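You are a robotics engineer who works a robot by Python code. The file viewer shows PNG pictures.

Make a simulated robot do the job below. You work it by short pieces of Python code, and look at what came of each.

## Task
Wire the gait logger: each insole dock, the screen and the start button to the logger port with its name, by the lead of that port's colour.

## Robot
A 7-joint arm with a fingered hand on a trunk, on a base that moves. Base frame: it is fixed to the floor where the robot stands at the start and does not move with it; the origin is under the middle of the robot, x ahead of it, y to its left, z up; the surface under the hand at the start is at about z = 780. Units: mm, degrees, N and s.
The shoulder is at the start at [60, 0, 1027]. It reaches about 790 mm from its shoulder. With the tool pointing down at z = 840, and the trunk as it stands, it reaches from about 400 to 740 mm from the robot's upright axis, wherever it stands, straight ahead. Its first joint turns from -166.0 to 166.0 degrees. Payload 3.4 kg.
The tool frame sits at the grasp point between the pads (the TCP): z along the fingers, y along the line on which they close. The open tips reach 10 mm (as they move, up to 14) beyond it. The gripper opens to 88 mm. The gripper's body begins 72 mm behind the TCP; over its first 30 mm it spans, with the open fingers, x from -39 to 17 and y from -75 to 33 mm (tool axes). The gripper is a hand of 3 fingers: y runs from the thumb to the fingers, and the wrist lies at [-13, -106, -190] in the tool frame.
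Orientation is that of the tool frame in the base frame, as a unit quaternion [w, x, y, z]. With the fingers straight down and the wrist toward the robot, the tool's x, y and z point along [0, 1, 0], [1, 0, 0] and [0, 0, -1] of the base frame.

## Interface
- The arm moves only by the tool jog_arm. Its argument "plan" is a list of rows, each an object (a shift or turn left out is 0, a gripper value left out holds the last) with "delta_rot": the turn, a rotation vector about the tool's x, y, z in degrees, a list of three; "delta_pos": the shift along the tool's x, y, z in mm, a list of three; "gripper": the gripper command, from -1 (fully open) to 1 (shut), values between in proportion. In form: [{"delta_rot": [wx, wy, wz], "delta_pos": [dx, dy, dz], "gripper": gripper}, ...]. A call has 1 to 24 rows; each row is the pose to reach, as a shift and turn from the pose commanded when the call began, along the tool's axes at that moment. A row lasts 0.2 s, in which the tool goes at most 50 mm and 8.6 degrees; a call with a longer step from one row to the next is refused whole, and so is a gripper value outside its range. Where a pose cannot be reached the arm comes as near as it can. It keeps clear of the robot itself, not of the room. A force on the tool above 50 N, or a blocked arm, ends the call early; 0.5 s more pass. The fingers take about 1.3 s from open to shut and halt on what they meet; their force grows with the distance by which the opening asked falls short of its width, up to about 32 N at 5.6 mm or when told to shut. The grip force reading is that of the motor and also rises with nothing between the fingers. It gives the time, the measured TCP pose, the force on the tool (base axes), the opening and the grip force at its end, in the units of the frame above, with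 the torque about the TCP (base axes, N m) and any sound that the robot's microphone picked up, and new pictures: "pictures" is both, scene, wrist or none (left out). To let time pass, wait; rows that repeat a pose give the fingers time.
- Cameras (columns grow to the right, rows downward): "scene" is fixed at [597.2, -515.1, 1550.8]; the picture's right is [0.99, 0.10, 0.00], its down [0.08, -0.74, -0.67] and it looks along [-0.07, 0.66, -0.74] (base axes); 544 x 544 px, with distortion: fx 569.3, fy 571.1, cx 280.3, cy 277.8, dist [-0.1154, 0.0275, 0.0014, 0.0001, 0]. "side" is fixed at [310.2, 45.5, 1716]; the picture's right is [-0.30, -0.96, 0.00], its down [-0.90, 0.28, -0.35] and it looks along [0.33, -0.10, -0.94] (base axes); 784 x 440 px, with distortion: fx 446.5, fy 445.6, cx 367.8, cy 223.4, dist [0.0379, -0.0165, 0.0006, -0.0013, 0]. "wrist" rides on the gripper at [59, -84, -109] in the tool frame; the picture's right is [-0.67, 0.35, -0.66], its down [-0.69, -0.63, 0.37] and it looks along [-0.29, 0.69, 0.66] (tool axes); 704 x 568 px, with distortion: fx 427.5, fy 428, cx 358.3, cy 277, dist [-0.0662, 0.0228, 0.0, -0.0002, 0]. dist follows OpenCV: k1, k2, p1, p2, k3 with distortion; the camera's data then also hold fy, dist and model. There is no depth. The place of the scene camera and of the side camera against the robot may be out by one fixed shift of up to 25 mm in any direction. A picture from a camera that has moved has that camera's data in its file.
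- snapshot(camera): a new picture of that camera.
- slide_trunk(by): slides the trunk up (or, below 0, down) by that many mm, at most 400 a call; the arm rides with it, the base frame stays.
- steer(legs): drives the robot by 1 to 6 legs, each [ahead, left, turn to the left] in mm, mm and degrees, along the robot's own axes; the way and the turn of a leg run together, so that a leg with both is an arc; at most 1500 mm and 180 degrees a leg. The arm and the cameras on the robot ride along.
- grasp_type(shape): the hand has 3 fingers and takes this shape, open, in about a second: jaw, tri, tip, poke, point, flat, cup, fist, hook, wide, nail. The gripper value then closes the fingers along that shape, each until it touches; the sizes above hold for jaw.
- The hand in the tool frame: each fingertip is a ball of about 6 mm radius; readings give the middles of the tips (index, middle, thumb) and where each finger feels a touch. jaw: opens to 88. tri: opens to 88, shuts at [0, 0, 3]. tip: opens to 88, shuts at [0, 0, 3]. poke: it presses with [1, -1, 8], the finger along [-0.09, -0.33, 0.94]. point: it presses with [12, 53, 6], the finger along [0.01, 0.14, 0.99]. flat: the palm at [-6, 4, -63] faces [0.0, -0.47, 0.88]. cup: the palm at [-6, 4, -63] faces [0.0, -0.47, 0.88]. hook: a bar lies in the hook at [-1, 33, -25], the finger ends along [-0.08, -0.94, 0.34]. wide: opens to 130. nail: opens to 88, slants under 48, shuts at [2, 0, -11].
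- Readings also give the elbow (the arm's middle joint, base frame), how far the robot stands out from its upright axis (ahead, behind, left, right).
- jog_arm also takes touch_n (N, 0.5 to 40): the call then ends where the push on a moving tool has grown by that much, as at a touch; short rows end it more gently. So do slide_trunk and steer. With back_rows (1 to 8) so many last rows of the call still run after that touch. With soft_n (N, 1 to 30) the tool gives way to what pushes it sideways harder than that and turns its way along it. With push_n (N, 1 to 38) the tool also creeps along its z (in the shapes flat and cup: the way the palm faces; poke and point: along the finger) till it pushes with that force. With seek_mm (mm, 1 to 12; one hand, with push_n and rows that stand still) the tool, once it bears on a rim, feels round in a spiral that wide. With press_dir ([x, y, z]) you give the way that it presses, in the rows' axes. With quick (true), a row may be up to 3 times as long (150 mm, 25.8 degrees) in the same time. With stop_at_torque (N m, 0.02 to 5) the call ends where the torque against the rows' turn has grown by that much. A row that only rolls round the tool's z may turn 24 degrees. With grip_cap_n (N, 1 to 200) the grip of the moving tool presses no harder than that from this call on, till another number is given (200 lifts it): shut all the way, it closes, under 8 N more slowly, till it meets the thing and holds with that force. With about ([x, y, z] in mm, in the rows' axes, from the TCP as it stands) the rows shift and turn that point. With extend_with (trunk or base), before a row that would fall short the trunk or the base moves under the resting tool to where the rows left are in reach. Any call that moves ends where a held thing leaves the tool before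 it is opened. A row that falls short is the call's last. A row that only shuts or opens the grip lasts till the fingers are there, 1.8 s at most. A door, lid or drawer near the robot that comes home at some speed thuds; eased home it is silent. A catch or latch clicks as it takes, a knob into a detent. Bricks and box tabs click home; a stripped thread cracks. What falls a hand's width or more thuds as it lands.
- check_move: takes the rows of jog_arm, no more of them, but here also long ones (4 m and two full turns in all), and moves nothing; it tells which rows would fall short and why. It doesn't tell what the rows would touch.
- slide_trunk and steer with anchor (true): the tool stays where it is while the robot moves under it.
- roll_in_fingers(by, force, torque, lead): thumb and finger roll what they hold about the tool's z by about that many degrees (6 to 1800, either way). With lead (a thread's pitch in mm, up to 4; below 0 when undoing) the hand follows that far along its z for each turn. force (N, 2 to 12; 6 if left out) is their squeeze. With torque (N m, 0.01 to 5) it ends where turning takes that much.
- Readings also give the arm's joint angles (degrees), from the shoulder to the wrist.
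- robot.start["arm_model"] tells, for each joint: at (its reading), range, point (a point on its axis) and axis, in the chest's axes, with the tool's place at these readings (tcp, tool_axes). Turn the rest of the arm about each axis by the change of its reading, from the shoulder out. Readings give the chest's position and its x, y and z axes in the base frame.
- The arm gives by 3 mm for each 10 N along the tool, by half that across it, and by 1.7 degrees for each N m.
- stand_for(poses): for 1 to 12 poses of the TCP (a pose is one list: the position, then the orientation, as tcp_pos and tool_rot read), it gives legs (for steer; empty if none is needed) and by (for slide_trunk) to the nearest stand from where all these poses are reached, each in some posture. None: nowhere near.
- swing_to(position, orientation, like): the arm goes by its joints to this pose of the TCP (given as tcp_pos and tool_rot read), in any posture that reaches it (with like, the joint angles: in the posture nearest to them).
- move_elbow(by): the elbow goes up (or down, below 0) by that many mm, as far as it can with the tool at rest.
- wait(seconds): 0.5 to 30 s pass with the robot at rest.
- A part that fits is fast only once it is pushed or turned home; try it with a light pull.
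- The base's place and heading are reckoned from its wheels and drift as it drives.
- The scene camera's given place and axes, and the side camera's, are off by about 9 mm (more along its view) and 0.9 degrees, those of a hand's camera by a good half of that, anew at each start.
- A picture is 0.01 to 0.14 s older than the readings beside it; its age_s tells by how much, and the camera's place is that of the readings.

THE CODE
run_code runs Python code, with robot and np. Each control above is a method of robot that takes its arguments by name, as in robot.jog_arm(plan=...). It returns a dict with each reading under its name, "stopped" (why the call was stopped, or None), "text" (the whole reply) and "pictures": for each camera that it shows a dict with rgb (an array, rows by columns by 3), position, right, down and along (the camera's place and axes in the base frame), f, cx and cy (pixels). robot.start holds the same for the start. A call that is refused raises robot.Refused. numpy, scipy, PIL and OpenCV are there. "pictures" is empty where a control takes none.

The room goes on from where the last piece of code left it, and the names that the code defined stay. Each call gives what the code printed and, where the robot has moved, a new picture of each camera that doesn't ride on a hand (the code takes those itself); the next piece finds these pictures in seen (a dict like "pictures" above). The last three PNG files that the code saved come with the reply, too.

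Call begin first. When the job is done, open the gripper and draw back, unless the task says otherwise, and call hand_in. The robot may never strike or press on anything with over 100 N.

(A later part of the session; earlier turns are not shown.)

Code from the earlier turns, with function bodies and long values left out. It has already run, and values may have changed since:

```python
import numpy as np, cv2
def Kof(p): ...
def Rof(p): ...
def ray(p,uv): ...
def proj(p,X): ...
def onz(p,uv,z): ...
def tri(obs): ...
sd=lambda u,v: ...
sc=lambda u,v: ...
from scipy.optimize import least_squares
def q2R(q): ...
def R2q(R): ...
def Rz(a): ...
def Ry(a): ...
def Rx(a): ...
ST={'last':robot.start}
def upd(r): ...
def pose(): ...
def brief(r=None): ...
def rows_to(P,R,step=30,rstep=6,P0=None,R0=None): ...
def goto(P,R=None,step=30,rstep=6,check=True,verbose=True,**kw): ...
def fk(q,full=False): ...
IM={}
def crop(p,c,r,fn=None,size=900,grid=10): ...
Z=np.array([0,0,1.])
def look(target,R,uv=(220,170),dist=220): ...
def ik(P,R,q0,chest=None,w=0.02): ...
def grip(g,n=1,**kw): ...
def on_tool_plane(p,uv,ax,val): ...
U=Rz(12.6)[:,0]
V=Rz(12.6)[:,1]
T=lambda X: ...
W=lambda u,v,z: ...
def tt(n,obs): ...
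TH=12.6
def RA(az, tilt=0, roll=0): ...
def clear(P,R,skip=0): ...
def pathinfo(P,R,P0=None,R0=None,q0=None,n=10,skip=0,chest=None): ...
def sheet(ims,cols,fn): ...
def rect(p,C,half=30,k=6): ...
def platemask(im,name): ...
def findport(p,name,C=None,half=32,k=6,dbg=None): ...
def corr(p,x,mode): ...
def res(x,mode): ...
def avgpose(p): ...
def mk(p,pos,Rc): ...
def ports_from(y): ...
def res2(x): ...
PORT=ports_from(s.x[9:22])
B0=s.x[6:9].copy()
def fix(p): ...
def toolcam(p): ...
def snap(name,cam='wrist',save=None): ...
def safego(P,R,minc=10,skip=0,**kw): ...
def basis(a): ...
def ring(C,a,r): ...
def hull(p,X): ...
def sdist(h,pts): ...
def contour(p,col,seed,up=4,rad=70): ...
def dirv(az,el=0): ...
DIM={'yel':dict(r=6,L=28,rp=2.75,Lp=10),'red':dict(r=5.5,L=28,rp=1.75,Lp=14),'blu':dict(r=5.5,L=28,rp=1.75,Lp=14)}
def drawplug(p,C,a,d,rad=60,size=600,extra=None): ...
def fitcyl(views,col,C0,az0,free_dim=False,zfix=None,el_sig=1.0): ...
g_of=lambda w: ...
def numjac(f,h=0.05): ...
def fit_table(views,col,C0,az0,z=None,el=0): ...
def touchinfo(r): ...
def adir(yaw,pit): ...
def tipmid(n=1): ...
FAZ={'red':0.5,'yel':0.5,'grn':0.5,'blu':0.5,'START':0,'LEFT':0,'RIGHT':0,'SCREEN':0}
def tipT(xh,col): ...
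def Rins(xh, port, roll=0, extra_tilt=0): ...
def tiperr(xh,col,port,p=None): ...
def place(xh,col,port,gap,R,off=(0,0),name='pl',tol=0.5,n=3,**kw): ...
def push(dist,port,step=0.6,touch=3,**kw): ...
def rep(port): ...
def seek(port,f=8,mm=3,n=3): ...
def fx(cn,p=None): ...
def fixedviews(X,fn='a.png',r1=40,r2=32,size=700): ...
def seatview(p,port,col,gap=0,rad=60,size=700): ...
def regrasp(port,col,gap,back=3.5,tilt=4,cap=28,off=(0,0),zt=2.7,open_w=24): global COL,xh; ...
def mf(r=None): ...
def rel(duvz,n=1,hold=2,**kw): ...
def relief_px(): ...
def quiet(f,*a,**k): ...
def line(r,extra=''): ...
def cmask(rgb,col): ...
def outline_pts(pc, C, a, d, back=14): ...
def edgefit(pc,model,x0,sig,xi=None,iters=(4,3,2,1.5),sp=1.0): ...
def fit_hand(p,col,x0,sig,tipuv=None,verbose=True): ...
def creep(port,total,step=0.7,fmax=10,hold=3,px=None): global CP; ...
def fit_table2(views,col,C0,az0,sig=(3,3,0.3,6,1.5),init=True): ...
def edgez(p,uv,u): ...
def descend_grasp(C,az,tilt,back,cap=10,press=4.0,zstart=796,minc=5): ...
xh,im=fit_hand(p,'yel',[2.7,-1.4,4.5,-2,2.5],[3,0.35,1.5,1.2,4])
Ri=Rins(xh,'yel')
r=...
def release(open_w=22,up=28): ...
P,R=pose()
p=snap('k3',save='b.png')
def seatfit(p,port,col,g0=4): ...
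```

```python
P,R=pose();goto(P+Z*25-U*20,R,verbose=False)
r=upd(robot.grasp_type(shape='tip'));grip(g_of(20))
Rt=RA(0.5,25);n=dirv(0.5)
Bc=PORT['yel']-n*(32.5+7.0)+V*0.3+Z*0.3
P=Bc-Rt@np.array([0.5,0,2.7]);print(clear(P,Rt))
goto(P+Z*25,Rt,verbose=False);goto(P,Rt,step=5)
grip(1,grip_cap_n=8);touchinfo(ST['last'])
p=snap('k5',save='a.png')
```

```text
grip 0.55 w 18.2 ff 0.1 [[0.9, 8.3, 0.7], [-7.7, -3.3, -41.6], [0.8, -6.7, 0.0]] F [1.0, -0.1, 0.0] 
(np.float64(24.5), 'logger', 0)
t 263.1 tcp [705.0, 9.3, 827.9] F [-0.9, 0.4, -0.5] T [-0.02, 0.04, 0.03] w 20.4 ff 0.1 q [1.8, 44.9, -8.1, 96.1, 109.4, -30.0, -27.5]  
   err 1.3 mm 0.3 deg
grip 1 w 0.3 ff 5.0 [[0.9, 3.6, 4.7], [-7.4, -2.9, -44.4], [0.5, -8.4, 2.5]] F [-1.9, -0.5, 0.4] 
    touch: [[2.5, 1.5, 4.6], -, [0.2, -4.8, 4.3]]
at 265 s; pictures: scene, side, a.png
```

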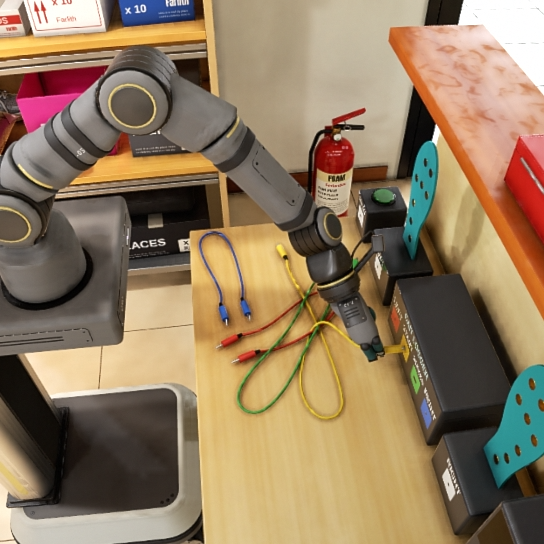

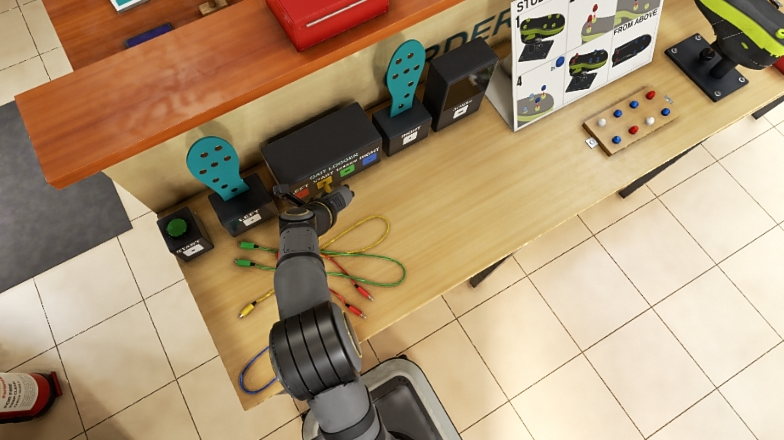

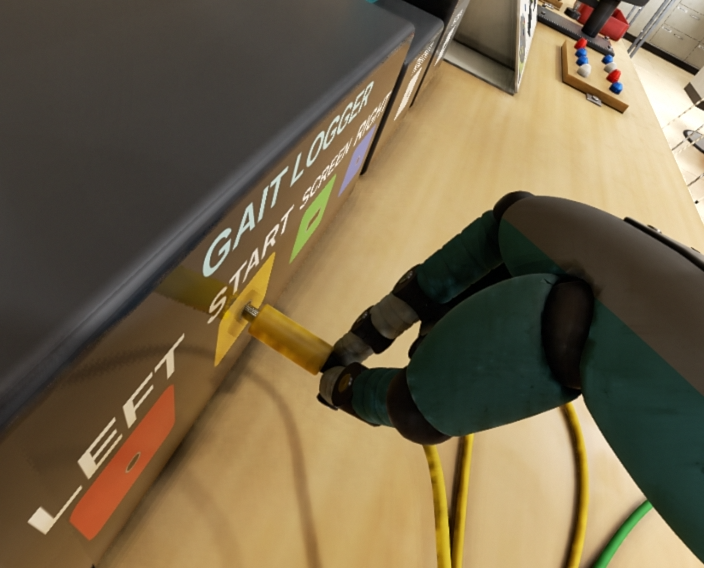

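```python
grip(1,grip_cap_n=14)
ims=[]
for i in range(12):
    r=quiet(rel,(1.5,0,0),n=2,hold=3);p=snap('k6')
    print(T(np.array(r['tcp_pos'])),mf(r),r['gripper_width'],r['fingertips'][0],r['fingertips'][2],relief_px(),r['stopped'] or '')
    im=crop(p,proj(p,PORT['yel']-U*8),40,None,size=350,grid=0);cv2.putText(im,'%.0f N'%-mf(r)[0],(5,25),0,0.8,(255,255,255),2);ims.append(im)
    if r['stopped'] or mf(r)[0]<-24 or abs(mf(r)[2])>5 or abs(mf(r)[1])>5:break
sheet(ims,4,'a.png');print(r['text'])
```

```text
grip 1 w 0.5 ff 5.7 [[2.5, 4.5, 3.7], [-7.4, -2.9, -44.4], [0.5, -8.4, 2.5]] F [-1.1, -1.2, 0.0] 
[ 690.18 -145.05  828.2 ] [-4.12 -0.25 -0.12] 1.2 [1.5, 3.6, 4.6] [-0.1, -9.0, 1.8] [378.8  350.44] 
[ 690.74 -146.2   827.5 ] [-6.49 -0.59 -0.15] 1.2 [1.9, 5.3, 4.6] [-1.7, -9.1, 2.1] [378.37 350.25] 
[ 691.12 -145.88  827.7 ] [-7.54 -0.98  0.1 ] 1.2 [1.9, 5.3, 4.6] [-1.7, -9.1, 2.1] [378.54 350.12] 
[ 693.09 -145.8   828.9 ] [-9.4  -0.99  0.14] 1.2 [1.9, 5.3, 4.6] [-1.7, -9.1, 2.1] [378.68 349.89] 
[ 693.47 -146.81  828.5 ] [-11.02  -0.87   0.3 ] 1.3 [1.9, 5.3, 4.6] [-1.7, -9.1, 2.1] [378.81 350.07] 
[ 694.68 -145.55  829.9 ] [-13.58  -1.41   0.72] 0.7 [1.9, 5.3, 4.6] [-1.7, -9.1, 2.1] [378.89 349.97] 
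[ 696.77 -145.81  829.  ] [-10.41  -1.68   0.37] 0.7 [1.9, 5.3, 4.6] [-1.7, -9.1, 2.1] [379.04 350.15] 
[ 698.72 -147.17  829.8 ] [-12.01  -1.96   1.05] 0.9 [1.9, 5.3, 4.6] [-1.7, -9.1, 2.1] [379.05 350.04] 
[ 699.16 -147.06  830.1 ] [-14.52  -1.79   1.38] 0.9 [1.9, 5.3, 4.6] [-0.4, -8.3, 2.3] [379.19 349.97] 
[ 699.65 -147.17  830.4 ] [-17.61  -2.37   2.04] 1.0 [1.9, 5.3, 4.6] [-1.5, -7.9, 2.2] [379.43 350.25] 
[ 699.31 -148.22  829.4 ] [-20.38  -2.07   2.52] 1.0 [1.9, 5.3, 4.6] [-1.5, -7.9, 2.2] [379.47 350.19] 
[ 699.72 -148.21  829.2 ] [-23.55  -2.48   3.99] 1.1 [1.3, 5.4, 4.7] [-1.5, -7.9, 2.2] [379.69 350.15] 
time_s: 278.6
tcp_pos: [715.2, 8.0, 829.2]
tool_rot: [-0.023, 0.971, 0.109, 0.211]
ft_force: [-22.2, -7.0, 3.7]
mean force: [-22.44, -7.56, 3.99]
torque: [-0.02, 0.08, -0.09]
gripper_width: 1.1
finger_force: 5.0
shape: tip
fingertips: [[1.3, 5.4, 4.7], [-7.1, -3.0, -43.9], [-1.5, -7.9, 2.2]]
touch: [[3.1, 3.7, 4.5], -, [-1.8, -4.0, 4.9]]
joint angles: [3.5, 46.9, -5.9, 91.5, 112.4, -32.6, -32.0]
elbow: [375.5, 88.2, 1202.2]
joints allow a turn about the tool's z of: [90.0, -20.0]
trunk travel left (down, up): [-525.0, 65.0]
robot x, y, heading: [103.6, 44.0, 12.3]
stands out: [607.0, 272.0, 270.0, 280.0]
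chest position: [100.2, 43.2, 1051.5]
chest axes: [[0.9758, 0.2186, 0.003], [-0.2186, 0.9758, -0.0003], [-0.003, -0.0004, 1.0]]
at 279 s; pictures: scene, side, a.png
```

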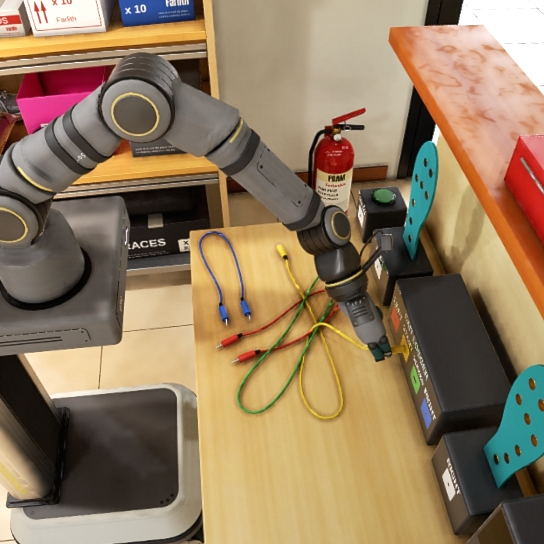

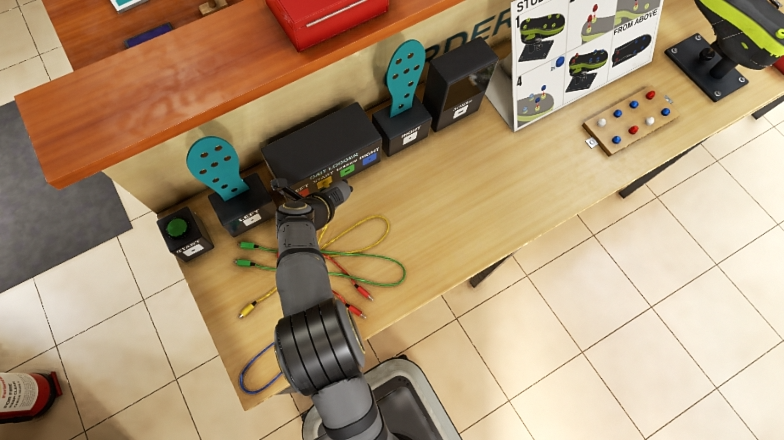

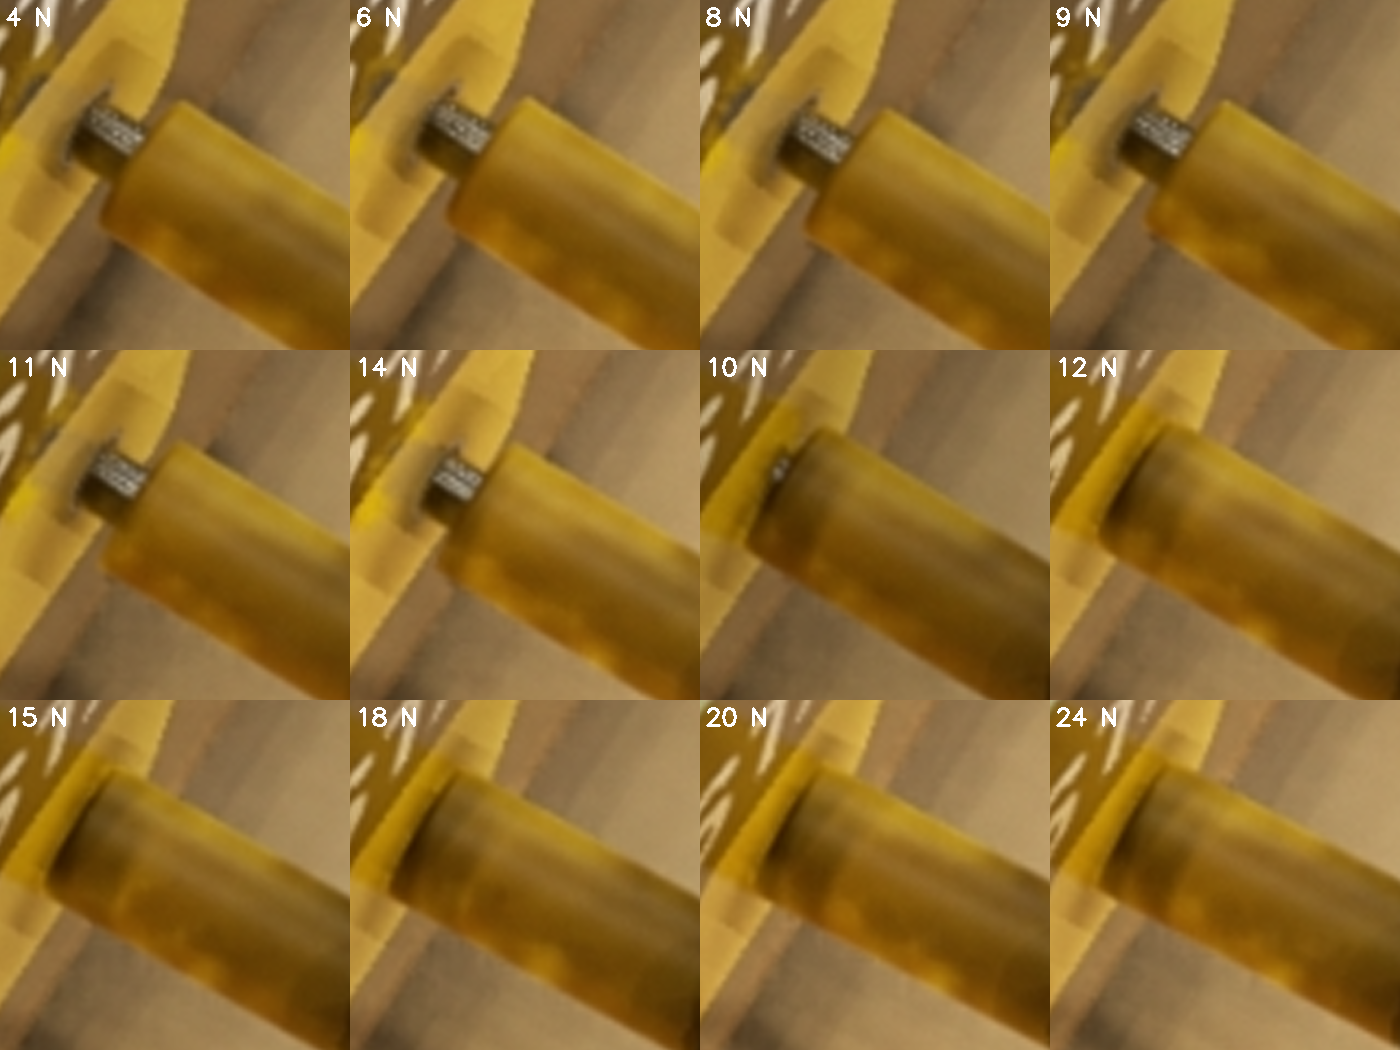

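```python
for i in range(4):
    r=quiet(rel,(-3,0,0),n=3,hold=2);print(mf(r))
    if mf(r)[0]>-3.5:break
grip(g_of(22))
rel((-3,0,30),n=4,hold=0)
p=snap('k7',save='b.png');sheet([seatfit(p,'yel','yel',0.5)],1,'a.png')
```

```text
[-17.83  -2.16   4.12]
[-11.87  -1.88   2.78]
[-7.05 -2.54  2.18]
[-2.2  -1.99  1.16]
grip 0.5 w 23.1 ff 0.1 [[-0.1, 16.2, 3.6], [-7.2, -3.5, -40.1], [0.0, -18.0, 3.1]] F [0.4, 0.0, -0.8] 
[-3  0 30] tcp [ 693.14 -145.1   858.4 ] F [-0.65  0.76 -0.3 ] T [-0.03 -0.   -0.02] w 22.5 
yel gap 0.1 [-0.77 -0.3  -3.25  0.05] med 0.27
at 285 s; pictures: scene, side, b.png, a.png
```

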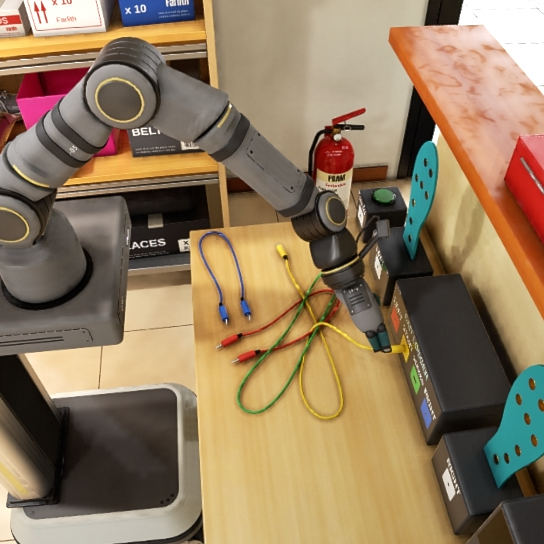

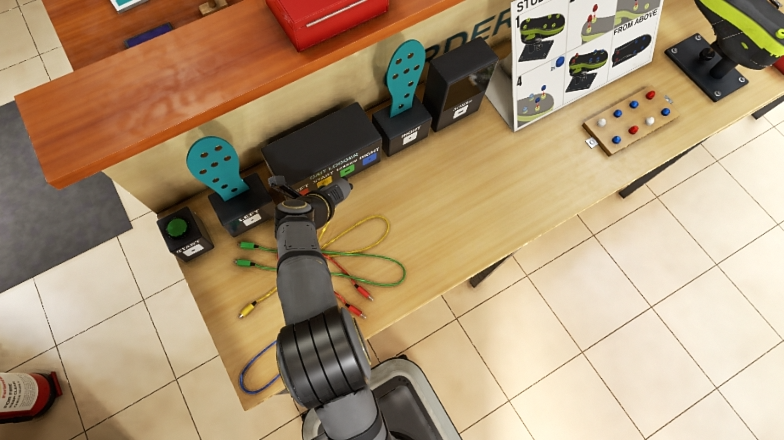

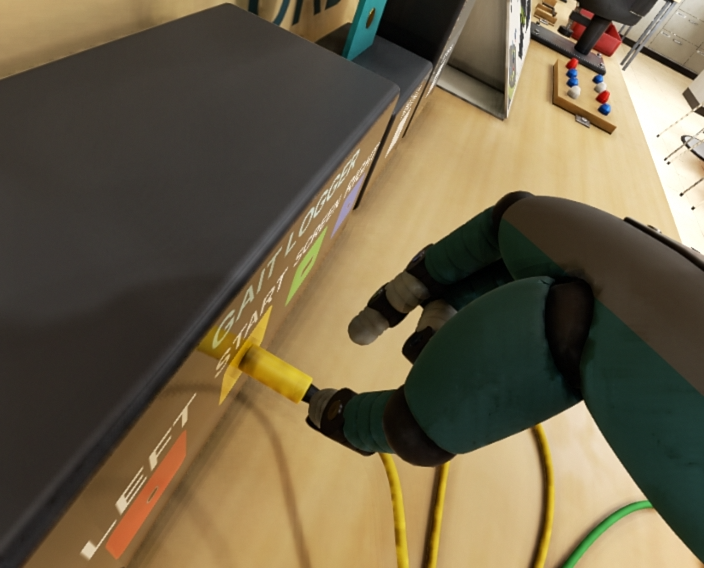

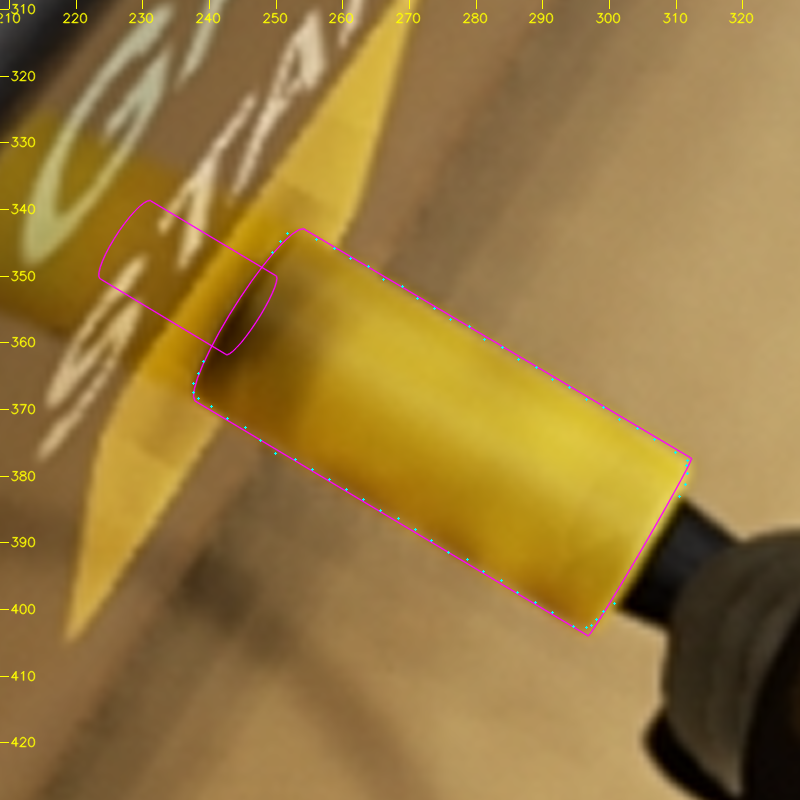

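```python
P,R=pose();goto(P+Z*35-U*25,R,verbose=False)
r=upd(robot.grasp_type(shape='jaw'));grip(g_of(26),grip_cap_n=10)
safego(W(600,-60,900),RA(50,15));snap('o1',save='a.png')
safego(W(635,30,850),RA(60,20));snap('ga',save='b.png')
safego(W(640,70,845),RA(25,20));snap('gb',save='c.png')
```

```text
grip 0.41 w 26.7 ff 0.1 [[4.2, 18.9, 2.9], [-10.2, 18.8, 2.1], [-0.6, -19.2, 2.4]] F [0.9, 0.1, 0.8] 
t 291.5 tcp [598.5, 71.4, 900.3] F [-0.3, 0.5, 0.1] T [0.0, -0.01, -0.02] w 24.1 ff 0.1 q [4.5, 12.6, -6.8, 127.9, 93.6, -5.3, -61.3]  
   err 1.0 mm 0.5 deg
t 292.9 tcp [613.7, 170.4, 851.5] F [-0.5, 0.8, 0.3] T [-0.02, -0.04, -0.01] w 24.1 ff 0.2 q [20.7, 27.3, 21.4, 122.9, 43.7, -14.1, -14.5]  
   err 3.1 mm 0.5 deg
t 294.6 tcp [609.9, 206.8, 844.5] F [-0.3, -0.5, -0.6] T [0.03, -0.04, 0.01] w 24.1 ff 0.1 q [-2.6, 33.1, 16.5, 113.6, 96.1, -42.0, -23.1]  
   err 1.4 mm 0.3 deg
at 295 s; pictures: scene, side, a.png, b.png, c.png
```

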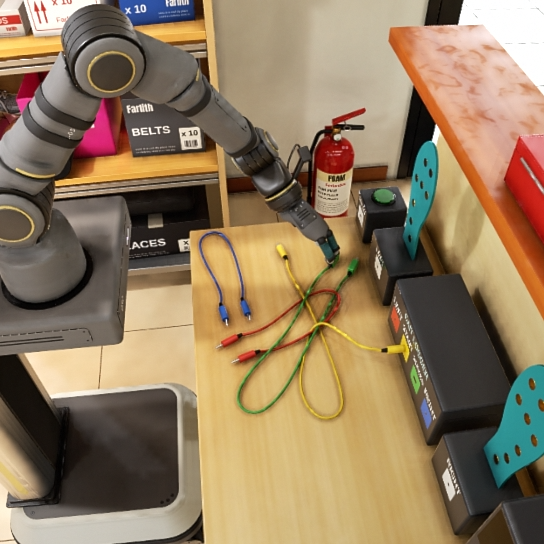

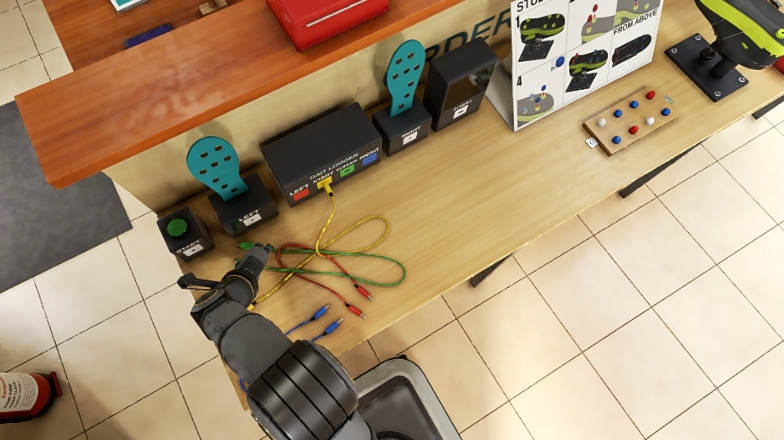

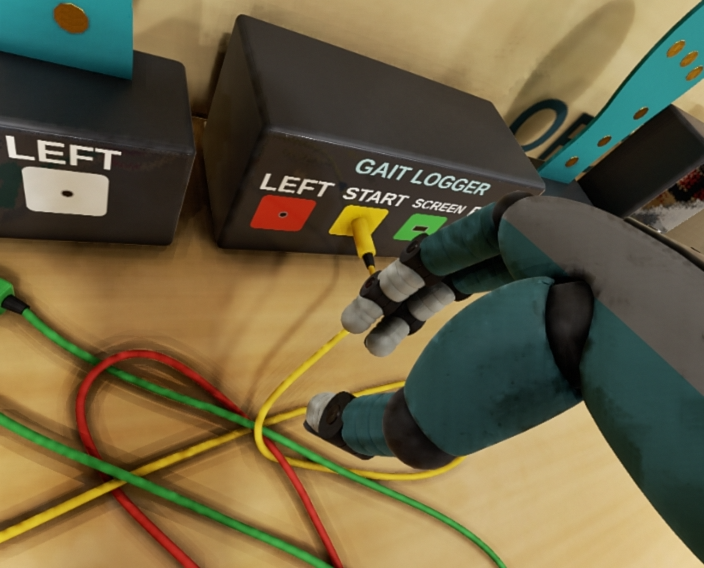

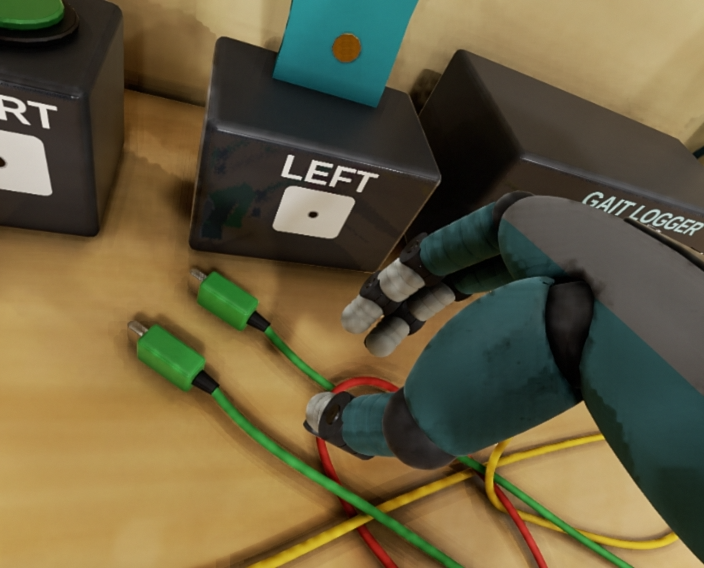

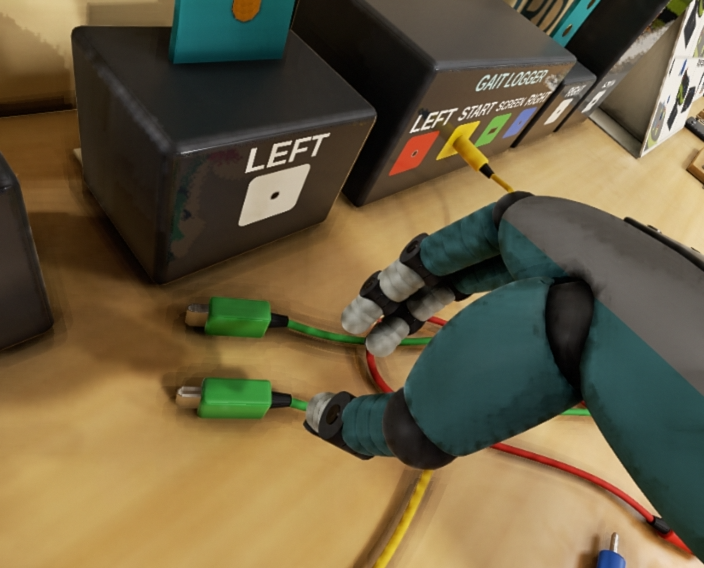

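```python
DIM['grn']=dict(L=27.5,Wd=17,Th=10,rr=1.5,Lp=9,wp=12,tp=4.5)
SPH=np.array([[np.cos(a)*np.cos(b),np.sin(a)*np.cos(b),np.sin(b)] for a in np.radians(np.arange(0,91,30)) for b in np.radians(np.arange(0,91,30))])
SG=np.array([[i,j,k] for i in(-1,1) for j in(-1,1) for k in(-1,1)])
def boxpts(d,L=None,Wd=None,Th=None):
    # plug frame: x along the plug, y thin way, z wide way
    h=np.array([L or d['L'],Th or d['Th'],Wd or d['Wd']])/2-d['rr'];return ((h+SPH*d['rr'])[None]*SG[:,None]).reshape(-1,3)
def nosepts(d): return SG*np.array([d['Lp'],d['tp'],d['wp']])/2+[d['L']/2+d['Lp']/2,0,0]
def drawbox(p,C,Rp,d,rad=60,size=600,extra=None):
    c=proj(p,C+Rp[:,0]*3);im=crop(p,c,rad,None,size=size);k=size/(2*rad);o=np.array([int(round(c[0]-rad)),int(round(c[1]-rad))])
    f=lambda uv:np.round(((np.array(uv).reshape(-1,2)-o)*k+(k-1)/2)*16).astype(np.int32)
    cv2.polylines(im,[f(hull(p,C+boxpts(d)@Rp.T))],True,(255,0,255),1,cv2.LINE_AA,4)
    N=C+nosepts(d)@Rp.T;uv=f(proj(p,N))
    for i in range(8):
        for j in range(i):
            if np.abs(SG[i]-SG[j]).sum()==2: cv2.line(im,tuple(map(int,uv[i])),tuple(map(int,uv[j])),(255,0,255),1,cv2.LINE_AA,4)
    if extra is not None:
        for e in f(extra): cv2.circle(im,(int(e[0]/16),int(e[1]/16)),1,(0,255,255),-1)
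    return im
def fitbox(views,C0,az0,free=False,roll0=0):
    d=DIM['grn'];cons=[contour(p,'grn',s if s is not None else proj(p,C0)) for p,s in views]
    RP=lambda x:Rz(TH+x[3])@Ry(-x[4])@Rx(x[5])
    def f(x):
        X=x[:3]+(boxpts(d,*x[6:9]) if free else boxpts(d))@RP(x).T
        zz=780+(d['Wd'] if abs(roll0)<45 else d['Th'])/2
        return np.r_[np.concatenate([sdist(hull(p,X),c) for (p,_),c in zip(views,cons)]),x[4]/0.3,(x[5]-roll0)/0.3,0 if free else (x[2]-zz)*20]
    x0=np.r_[C0,az0,0,roll0,[d['L'],d['Wd'],d['Th']] if free else []]
    s=least_squares(f,x0,numjac(f),loss='soft_l1',f_scale=2);s=least_squares(f,s.x,numjac(f),loss='cauchy',f_scale=0.7);x=s.x
    d=dict(d)
    if free: d['L'],d['Wd'],d['Th']=x[6:9]
    print(T(x[:3]),x[3:]);return x,[drawbox(p,x[:3],RP(x),d,extra=c) for (p,_),c in zip(views,cons)]
g2,i2=fitbox([(IM['ga'],(170,357)),(IM['gb'],(235,398)),(IM['y_b'],(250,218))],W(660,92,788.5),55,True)
g1,i1=fitbox([(IM['ga'],(226,300)),(IM['gb'],(238,317)),(IM['y_b'],(279,182))],W(692,68,788.5),55,True)
sheet(i2+i1,3,'a.png')
crop(IM['gb'],(200,360),65,'b.png')
```

```text
[663.11  89.83 792.34] [54.57  0.02  0.06 27.35 16.96 11.55]
[694.88  67.04 792.38] [56.14  0.67  0.01 27.39 17.44 11.33]
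at 295 s; pictures: a.png, b.png
```

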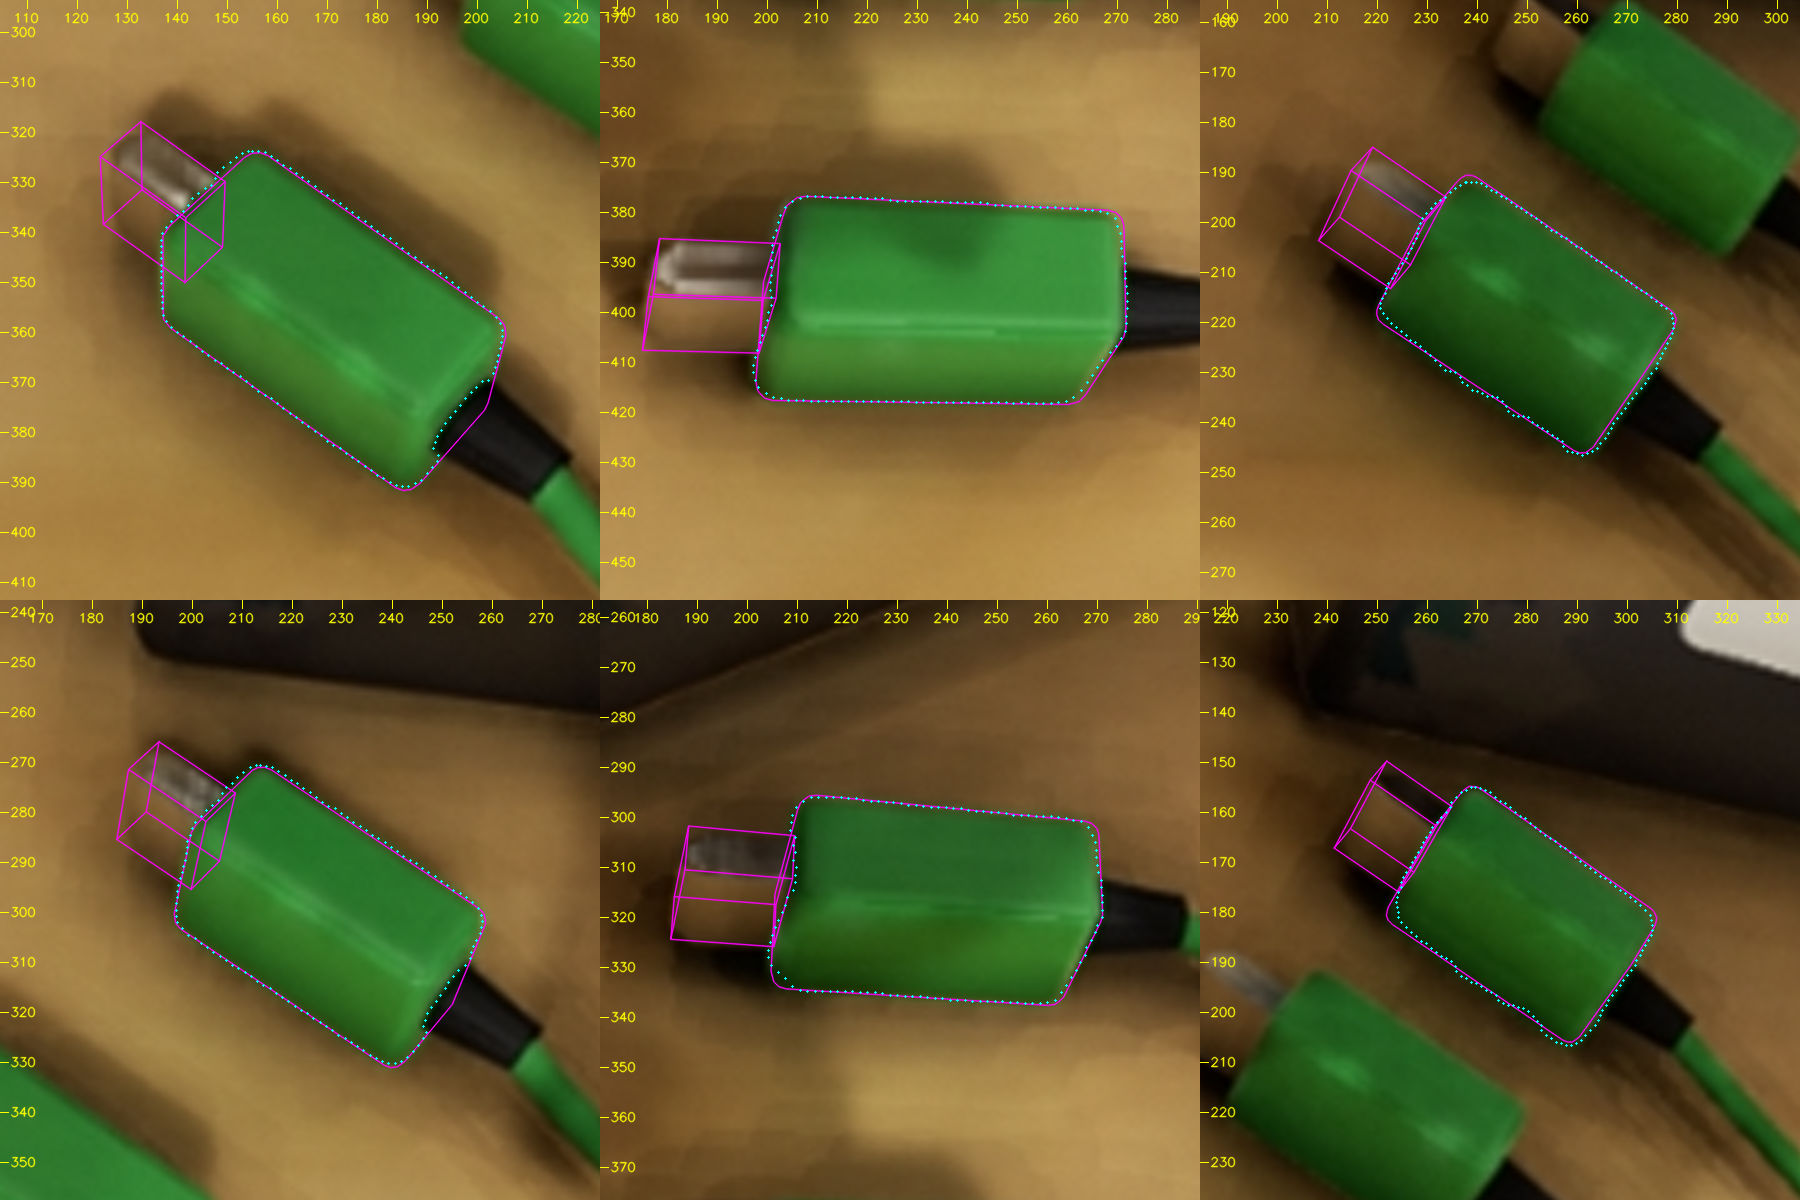

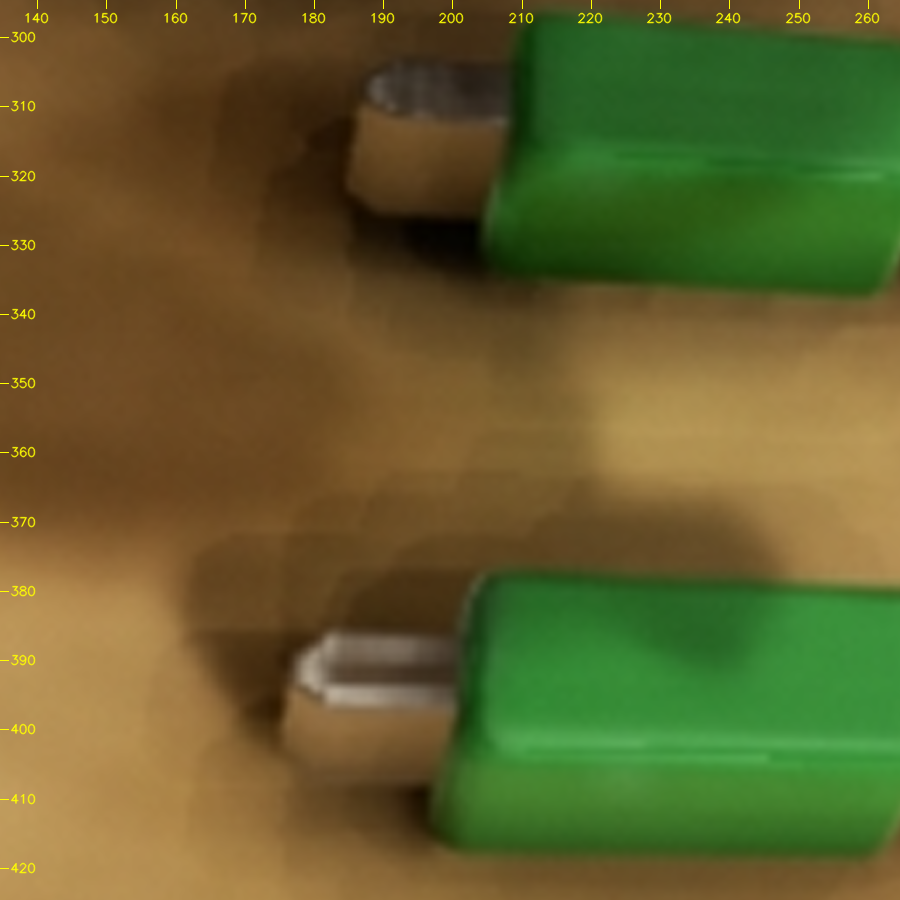

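```python
def rebase(p,b):
    Ri=Rz(-b[2]);t=np.array([b[0],b[1],0]);return mk(p,Ri@(p['position']-t),Rof(p)@Ri.T)
v7=rebase(IM['v7'],B0);v8=rebase(IM['v8'],B0)
g2,i2=fitbox([(IM['ga'],(170,357)),(IM['gb'],(235,398)),(IM['y_b'],(250,218)),(IM['y_a'],(358,262)),(v7,(156,170)),(v8,(233,327))],W(662,90,789),55,True)
g1,i1=fitbox([(IM['ga'],(226,300)),(IM['gb'],(238,317)),(IM['y_b'],(279,182)),(IM['c5'],(100,520)),(v7,(222,160)),(v8,(296,322))],W(694,67,789),55,True)
sheet([cv2.resize(i,(400,400)) for i in i2+i1],4,'a.png')
for k in ['ga','gb','y_b','y_a','o1']:
    print(k,[(n,T(f['X'])-T(PORT[n])) for n in ['START','LEFT','red'] for f in [findport(IM[k],n)] if f])
```

```text
[663.72  89.24 789.99] [54.73  0.08 -0.01 27.59 17.72 11.5 ]
[696.71  65.99 789.05] [54.7  -0.13 -0.02 27.93 17.97 11.58]
ga [('LEFT', array([-0. ,  0.8,  1.3]))]
gb [('LEFT', array([-0.  , -0.02,  0.66])), ('red', array([ 0.  , -0.28,  0.51]))]
y_b [('START', array([ 0.  , -0.29,  1.22])), ('LEFT', array([-0.  , -0.13,  1.09])), ('red', array([-0.  , -0.22,  1.11]))]
y_a [('START', array([ 0.  ,  0.38, -0.18]))]
o1 [('LEFT', array([ 0.  , -0.04, -0.71])), ('red', array([-0.  , -0.02, -0.42]))]
at 295 s; pictures: a.png
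```

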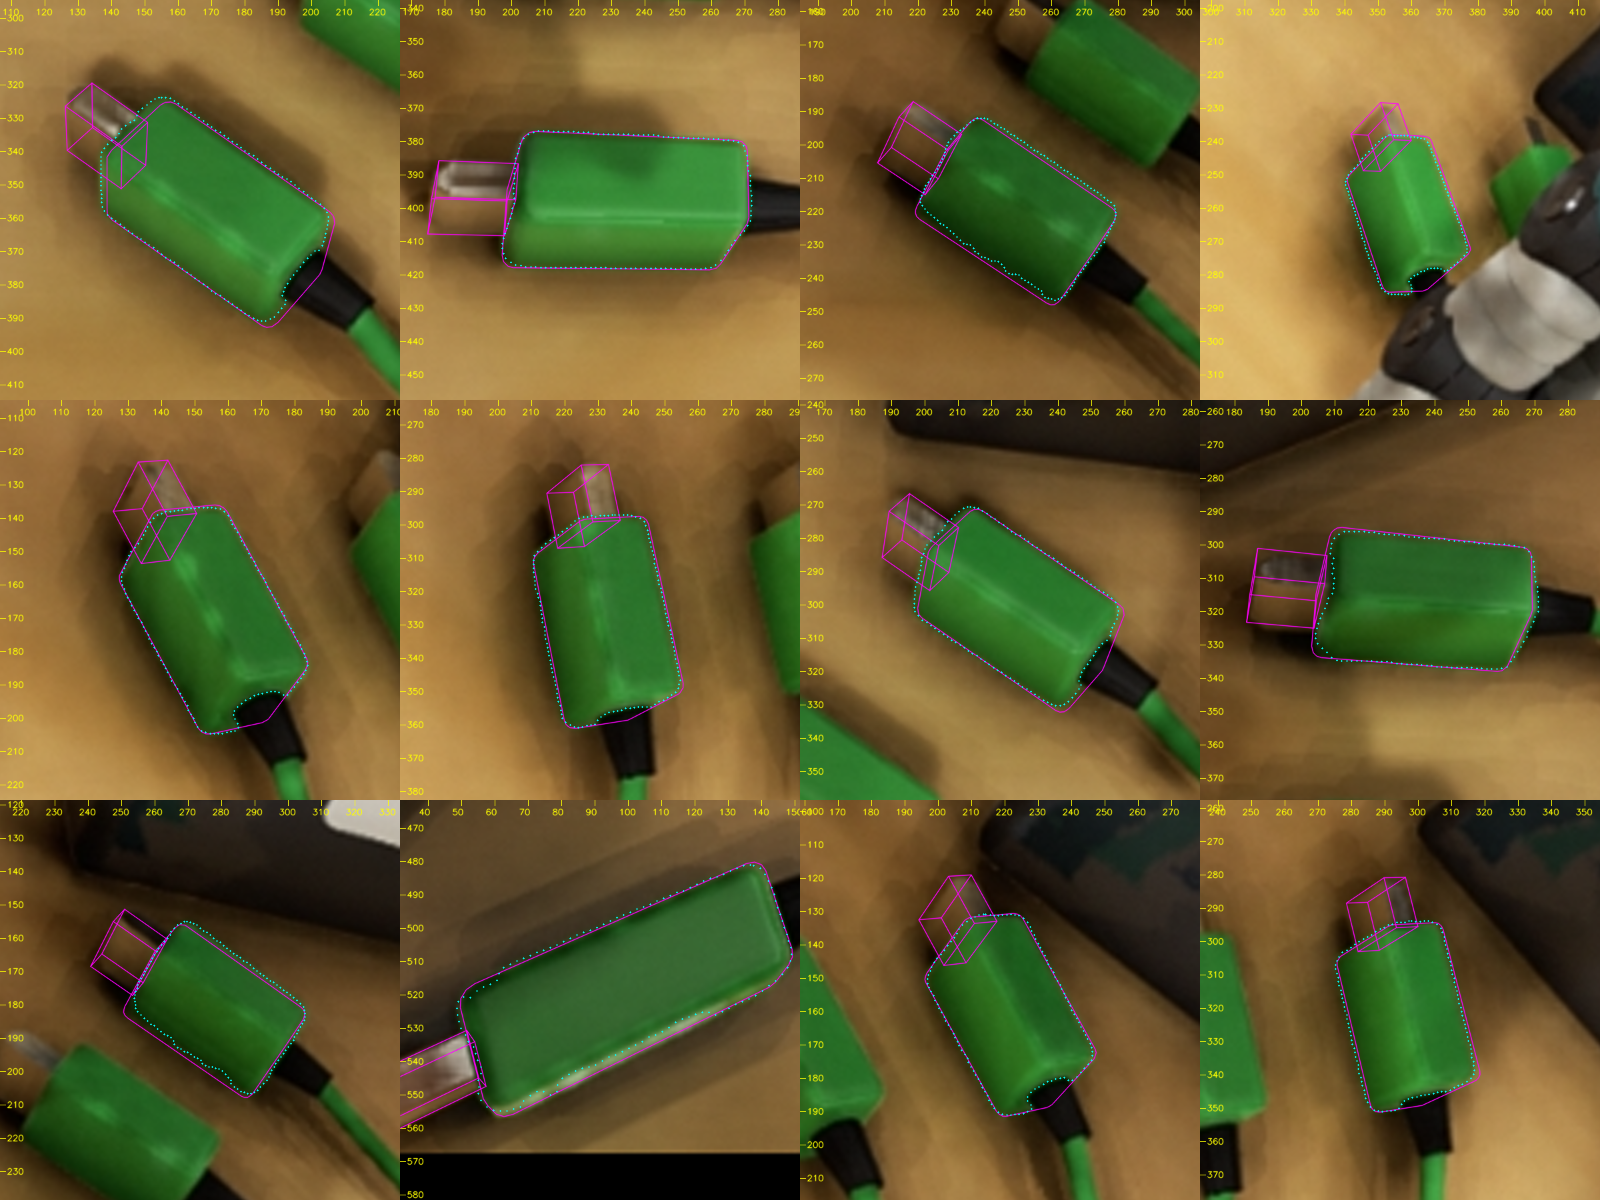

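```python
DIM['grn']=dict(L=27.5,Wd=17.7,Th=11.4,rr=1.5,Lp=9,wp=12,tp=4.5)
def RB(az,tilt=0,roll=0):
    # plug along tool -x; roll positive: thumb (on the right) goes up
    t=np.radians(tilt);x=-np.array([np.cos(t),0,np.sin(t)]);z=np.array([np.sin(t),0,-np.cos(t)]);y=np.cross(z,x)
    return Rz(TH+az)@Rx(-roll)@np.array([x,y,z]).T
print(RB(0,30,90).T@Z)
def chest_at(u,v,z,hd=12.3): return (W(u,v,z),Rz(hd))
def simpath(wps,q0,chest=None,skip=0):
    q=np.array(q0,float);P0,Rp=wps[0];q,e=ik(P0,Rp,q,chest);print('start',q,round(e,1))
    for P,R in wps[1:]:
        q,e,c=pathinfo(P,R,P0,Rp,q,chest=chest,skip=skip);el=fk(q,True)[2][3];print(T(P),q,e,c,'elbow z %.0f'%(el[2]+(chest[0][2] if chest else ST['last']['chest position'][2])));P0,Rp=P,R
ch=chest_at(135,-150,1050)
wB=[(W(605,-100,920),RA(60,15)),(W(620,0,900),RA(120,10)),(W(640,60,880),RB(0,20)),(W(662,87,830),RB(55,30)),(W(662,87,792),RB(55,30)),(W(640,40,880),RB(50,30)),(W(600,-200,900),RB(10,30)),(W(620,-420,880),RB(0,30,60)),(W(713,-510,825),RB(0,30,90))]
simpath(wB,[0,20,0,110,60,0,-45],ch,skip=3)
wA=[(W(605,-100,920),RA(60,15)),(W(680,50,792),RA(55,25)),(W(650,-50,880),RA(40,25)),(W(640,-200,880),RA(5,25,60)),(W(709,-204,825),RA(0,25,90))]
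simpath(wA,[0,20,0,110,60,0,-45],ch,skip=3)
```

```text
[-0. -1. -0.]
start [-86.06  24.8  -81.05 132.62  59.9   10.19  -7.46] 0.1
[620.  -0. 900.] [-43.49  24.03 -37.69 116.33  78.7   33.28 -79.89] 0.1 (np.float64(76.3), 'logger', 4) elbow z 1277
[640.  60. 880.] [ -39.12   33.59  -28.42  104.55   79.8    44.73 -139.64] 0.0 (np.float64(80.4), 'Ldock', 4) elbow z 1251
[662.  87. 830.] [ -24.71   61.98  -21.38   65.08   66.     80.22 -171.03] 0.0 (np.float64(13.3), 'counter', 12) elbow z 1144
[662.  87. 792.] [ -20.4    66.3   -14.1    62.71   61.7    75.52 -172.  ] 0.0 (np.float64(17.0), 'counter', 12) elbow z 1125
[640.  40. 880.] [ -16.53   45.34  -12.9    82.65   57.16   75.4  -171.13] 0.0 (np.float64(-1.2), 'counter', 12) elbow z 1210
[ 600. -200.  900.] [  26.91   24.79    1.08  111.63   54.8    61.14 -172.  ] 0.0 (np.float64(13.7), 'counter', 12) elbow z 1272
[ 620. -420.  880.] [   6.82   29.22  -22.81  110.91   21.53   13.1  -157.3 ] 0.0 (np.float64(73.0), 'table', 3) elbow z 1262
[ 713. -510.  825.] [  -9.97   76.7   -51.33   78.16   27.22    4.79 -139.82] 0.0 (np.float64(4.0), 'table', 3) elbow z 1089
start [-86.06  24.8  -81.05 132.62  59.9   10.19  -7.46] 0.1
[680.  50. 792.] [-50.22  48.33 -24.83 105.28  68.81 -11.25  10.27] 0.0 (np.float64(15.2), 'Ldock', 3) elbow z 1200
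[650. -50. 880.] [-51.28  25.71 -32.16 122.07 101.68 -16.87 -23.21] 0.0 (np.float64(18.8), 'Ldock', 3) elbow z 1272
[ 640. -200.  880.] [ 68.31  44.56  56.29 108.84 164.   -34.48 -87.76] 0.0 (np.float64(54.4), 'logger', 3) elbow z 1222
[ 709. -204.  825.] [ 65.13  84.85  62.5   77.15 164.   -49.57 -93.65] 0.0 (np.float64(4.0), 'table', 3) elbow z 1058
at 295 s; pictures: none, as the robot has not moved
```

```python
for bv in(-150,-220):
    print('base v',bv);ch=chest_at(130,bv,1070)
    wA=[(W(600,0,920),RA(60,15)),(W(662,87,793),RA(55,10)),(W(640,70,880),RA(60,10)),(W(560,0,930),RA(100,10)),(W(500,-130,930),RA(145,10)),(W(480,-280,890),RA(185,10)),(W(500,-400,830),RA(205,10)),(W(500,-400,793),RA(205,10))]
    simpath(wA,[-30,20,-20,120,60,0,-45],ch,skip=3)
    wB=[(W(500,-400,880),RA(100,10)),(W(500,-400,850),RB(205,30)),(W(500,-400,793),RB(205,30)),(W(510,-430,860),RB(250,30)),(W(550,-480,880),RB(305,30,30)),(W(620,-500,870),RB(350,30,70)),(W(713,-510,825),RB(0,30,90))]
    simpath(wB,[30,10,0,130,0,20,-20],ch,skip=3)
```

```text
base v -150
start [-33.54  14.24  -5.81 125.46 108.52 -23.55 -53.59] 0.0
[662.  87. 793.] [-37.27  52.3   -1.12  90.05 113.98 -34.22 -49.7 ] 0.0 (np.float64(27.8), 'table', 4) elbow z 1203
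[640.  70. 880.] [-33.84  33.51   1.74 103.54 116.72 -34.09 -60.25] 0.0 (np.float64(31.0), 'Ldock', 3) elbow z 1269
[560.  -0. 930.] [  33.68    8.34   53.2   133.94  136.16   -4.06 -127.22] 0.1 (np.float64(71.9), 'Ldock', 3) elbow z 1325
[ 500. -130.  930.] [  79.58  116.65  111.35  134.92   90.01  -90.87 -172.  ] 37.2 (np.float64(144.6), 'logger', 4) elbow z 964
[ 480. -280.  890.] [  78.05  117.93  116.43  127.86   97.83 -115.   -172.  ] 196.2 (np.float64(124.8), 'table', 4) elbow z 962
[ 500. -400.  830.] [  55.38   63.2    27.79   66.8   -13.47   91.56 -141.21] 267.3 (np.float64(47.0), 'sign', 12) elbow z 1160
[ 500. -400.  793.] [  54.4    68.4    26.66   64.37  -14.61   88.74 -141.85] 0.0 (np.float64(27.8), 'table', 4) elbow z 1137
start [ 80.44  31.63  28.54 112.16  38.64  38.6  -93.96] 0.0
[ 500. -400.  850.] [-42.58  75.99 -74.15 115.84  45.39  33.21   9.96] 0.1 (np.float64(80.4), 'table', 3) elbow z 1124
[ 500. -400.  793.] [-39.57  81.82 -66.68 112.68  49.28  28.89  13.51] 0.0 (np.float64(23.4), 'table', 3) elbow z 1094
[ 510. -430.  860.] [ -6.79  30.02 -41.28 131.51   7.24 -16.93 -21.28] 0.0 (np.float64(30.1), 'table', 3) elbow z 1283
[ 550. -480.  880.] [ 67.05  34.48  31.8  104.93 -33.04  21.91 -67.72] 0.0 (np.float64(90.1), 'table', 3) elbow z 1268
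[ 620. -500.  870.] [ 37.94  41.92  10.21  98.26 -76.49  22.26 -69.35] 0.0 (np.float64(57.6), 'table', 3) elbow z 1241
[ 713. -510.  825.] [  23.29   65.54    0.53   74.41 -102.5    29.56  -52.01] 0.0 (np.float64(4.0), 'table', 3) elbow z 1147
base v -220
start [-36.49  20.64   1.54 115.95 114.52 -32.27 -53.4 ] 0.0
[662.  87. 793.] [-40.17  60.15   4.34  74.41 119.6  -44.21 -55.35] 0.0 (np.float64(27.8), 'table', 4) elbow z 1170
[640.  70. 880.] [-37.5   41.31   6.69  90.24 120.62 -43.3  -61.94] 0.0 (np.float64(31.0), 'Ldock', 3) elbow z 1244
[560.  -0. 930.] [ -15.32   10.67   15.7   127.19  122.48   -8.22 -102.32] 0.0 (np.float64(71.9), 'Ldock', 3) elbow z 1320
[ 500. -130.  930.] [  73.68  112.41  106.56  135.02   90.09  -80.65 -172.  ] 9.0 (np.float64(144.6), 'logger', 4) elbow z 980
[ 480. -280.  890.] [  69.11  118.    115.88  130.52   96.94 -115.   -172.  ] 163.1 (np.float64(124.8), 'table', 4) elbow z 961
[ 500. -400.  830.] [  54.78   56.26   31.67   83.07  -11.16   82.4  -134.03] 232.8 (np.float64(47.0), 'sign', 12) elbow z 1191
[ 500. -400.  793.] [  53.54   61.56   30.07   81.01  -12.73   79.18 -134.58] 0.0 (np.float64(27.8), 'table', 4) elbow z 1168
start [  65.65   20.83   18.31  126.23   57.8    35.78 -104.85] 0.0
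[ 500. -400.  850.] [ 28.44  33.21  22.42 120.02 105.76 -62.15 -77.06] 0.1 (np.float64(80.4), 'table', 3) elbow z 1271
[ 500. -400.  793.] [ 25.77  44.08  19.1  116.8   99.14 -60.54 -68.66] 0.0 (np.float64(23.4), 'table', 3) elbow z 1235
[ 510. -430.  860.] [ 36.44  19.67  16.14 138.92  54.24 -33.41 -73.59] 0.0 (np.float64(30.1), 'table', 3) elbow z 1304
[ 550. -480.  880.] [   7.16   26.07  -27.7   116.19   39.35   17.81 -117.18] 0.0 (np.float64(90.1), 'table', 3) elbow z 1291
[ 620. -500.  870.] [ -13.66   45.54  -40.88  106.91   13.04    8.49 -128.78] 0.0 (np.float64(57.6), 'table', 3) elbow z 1234
[ 713. -510.  825.] [ -22.36   80.48  -54.32   82.68   16.33    7.07 -118.54] 0.0 (np.float64(4.0), 'table', 3) elbow z 1094
at 295 s; pictures: none, as the robot has not moved
```

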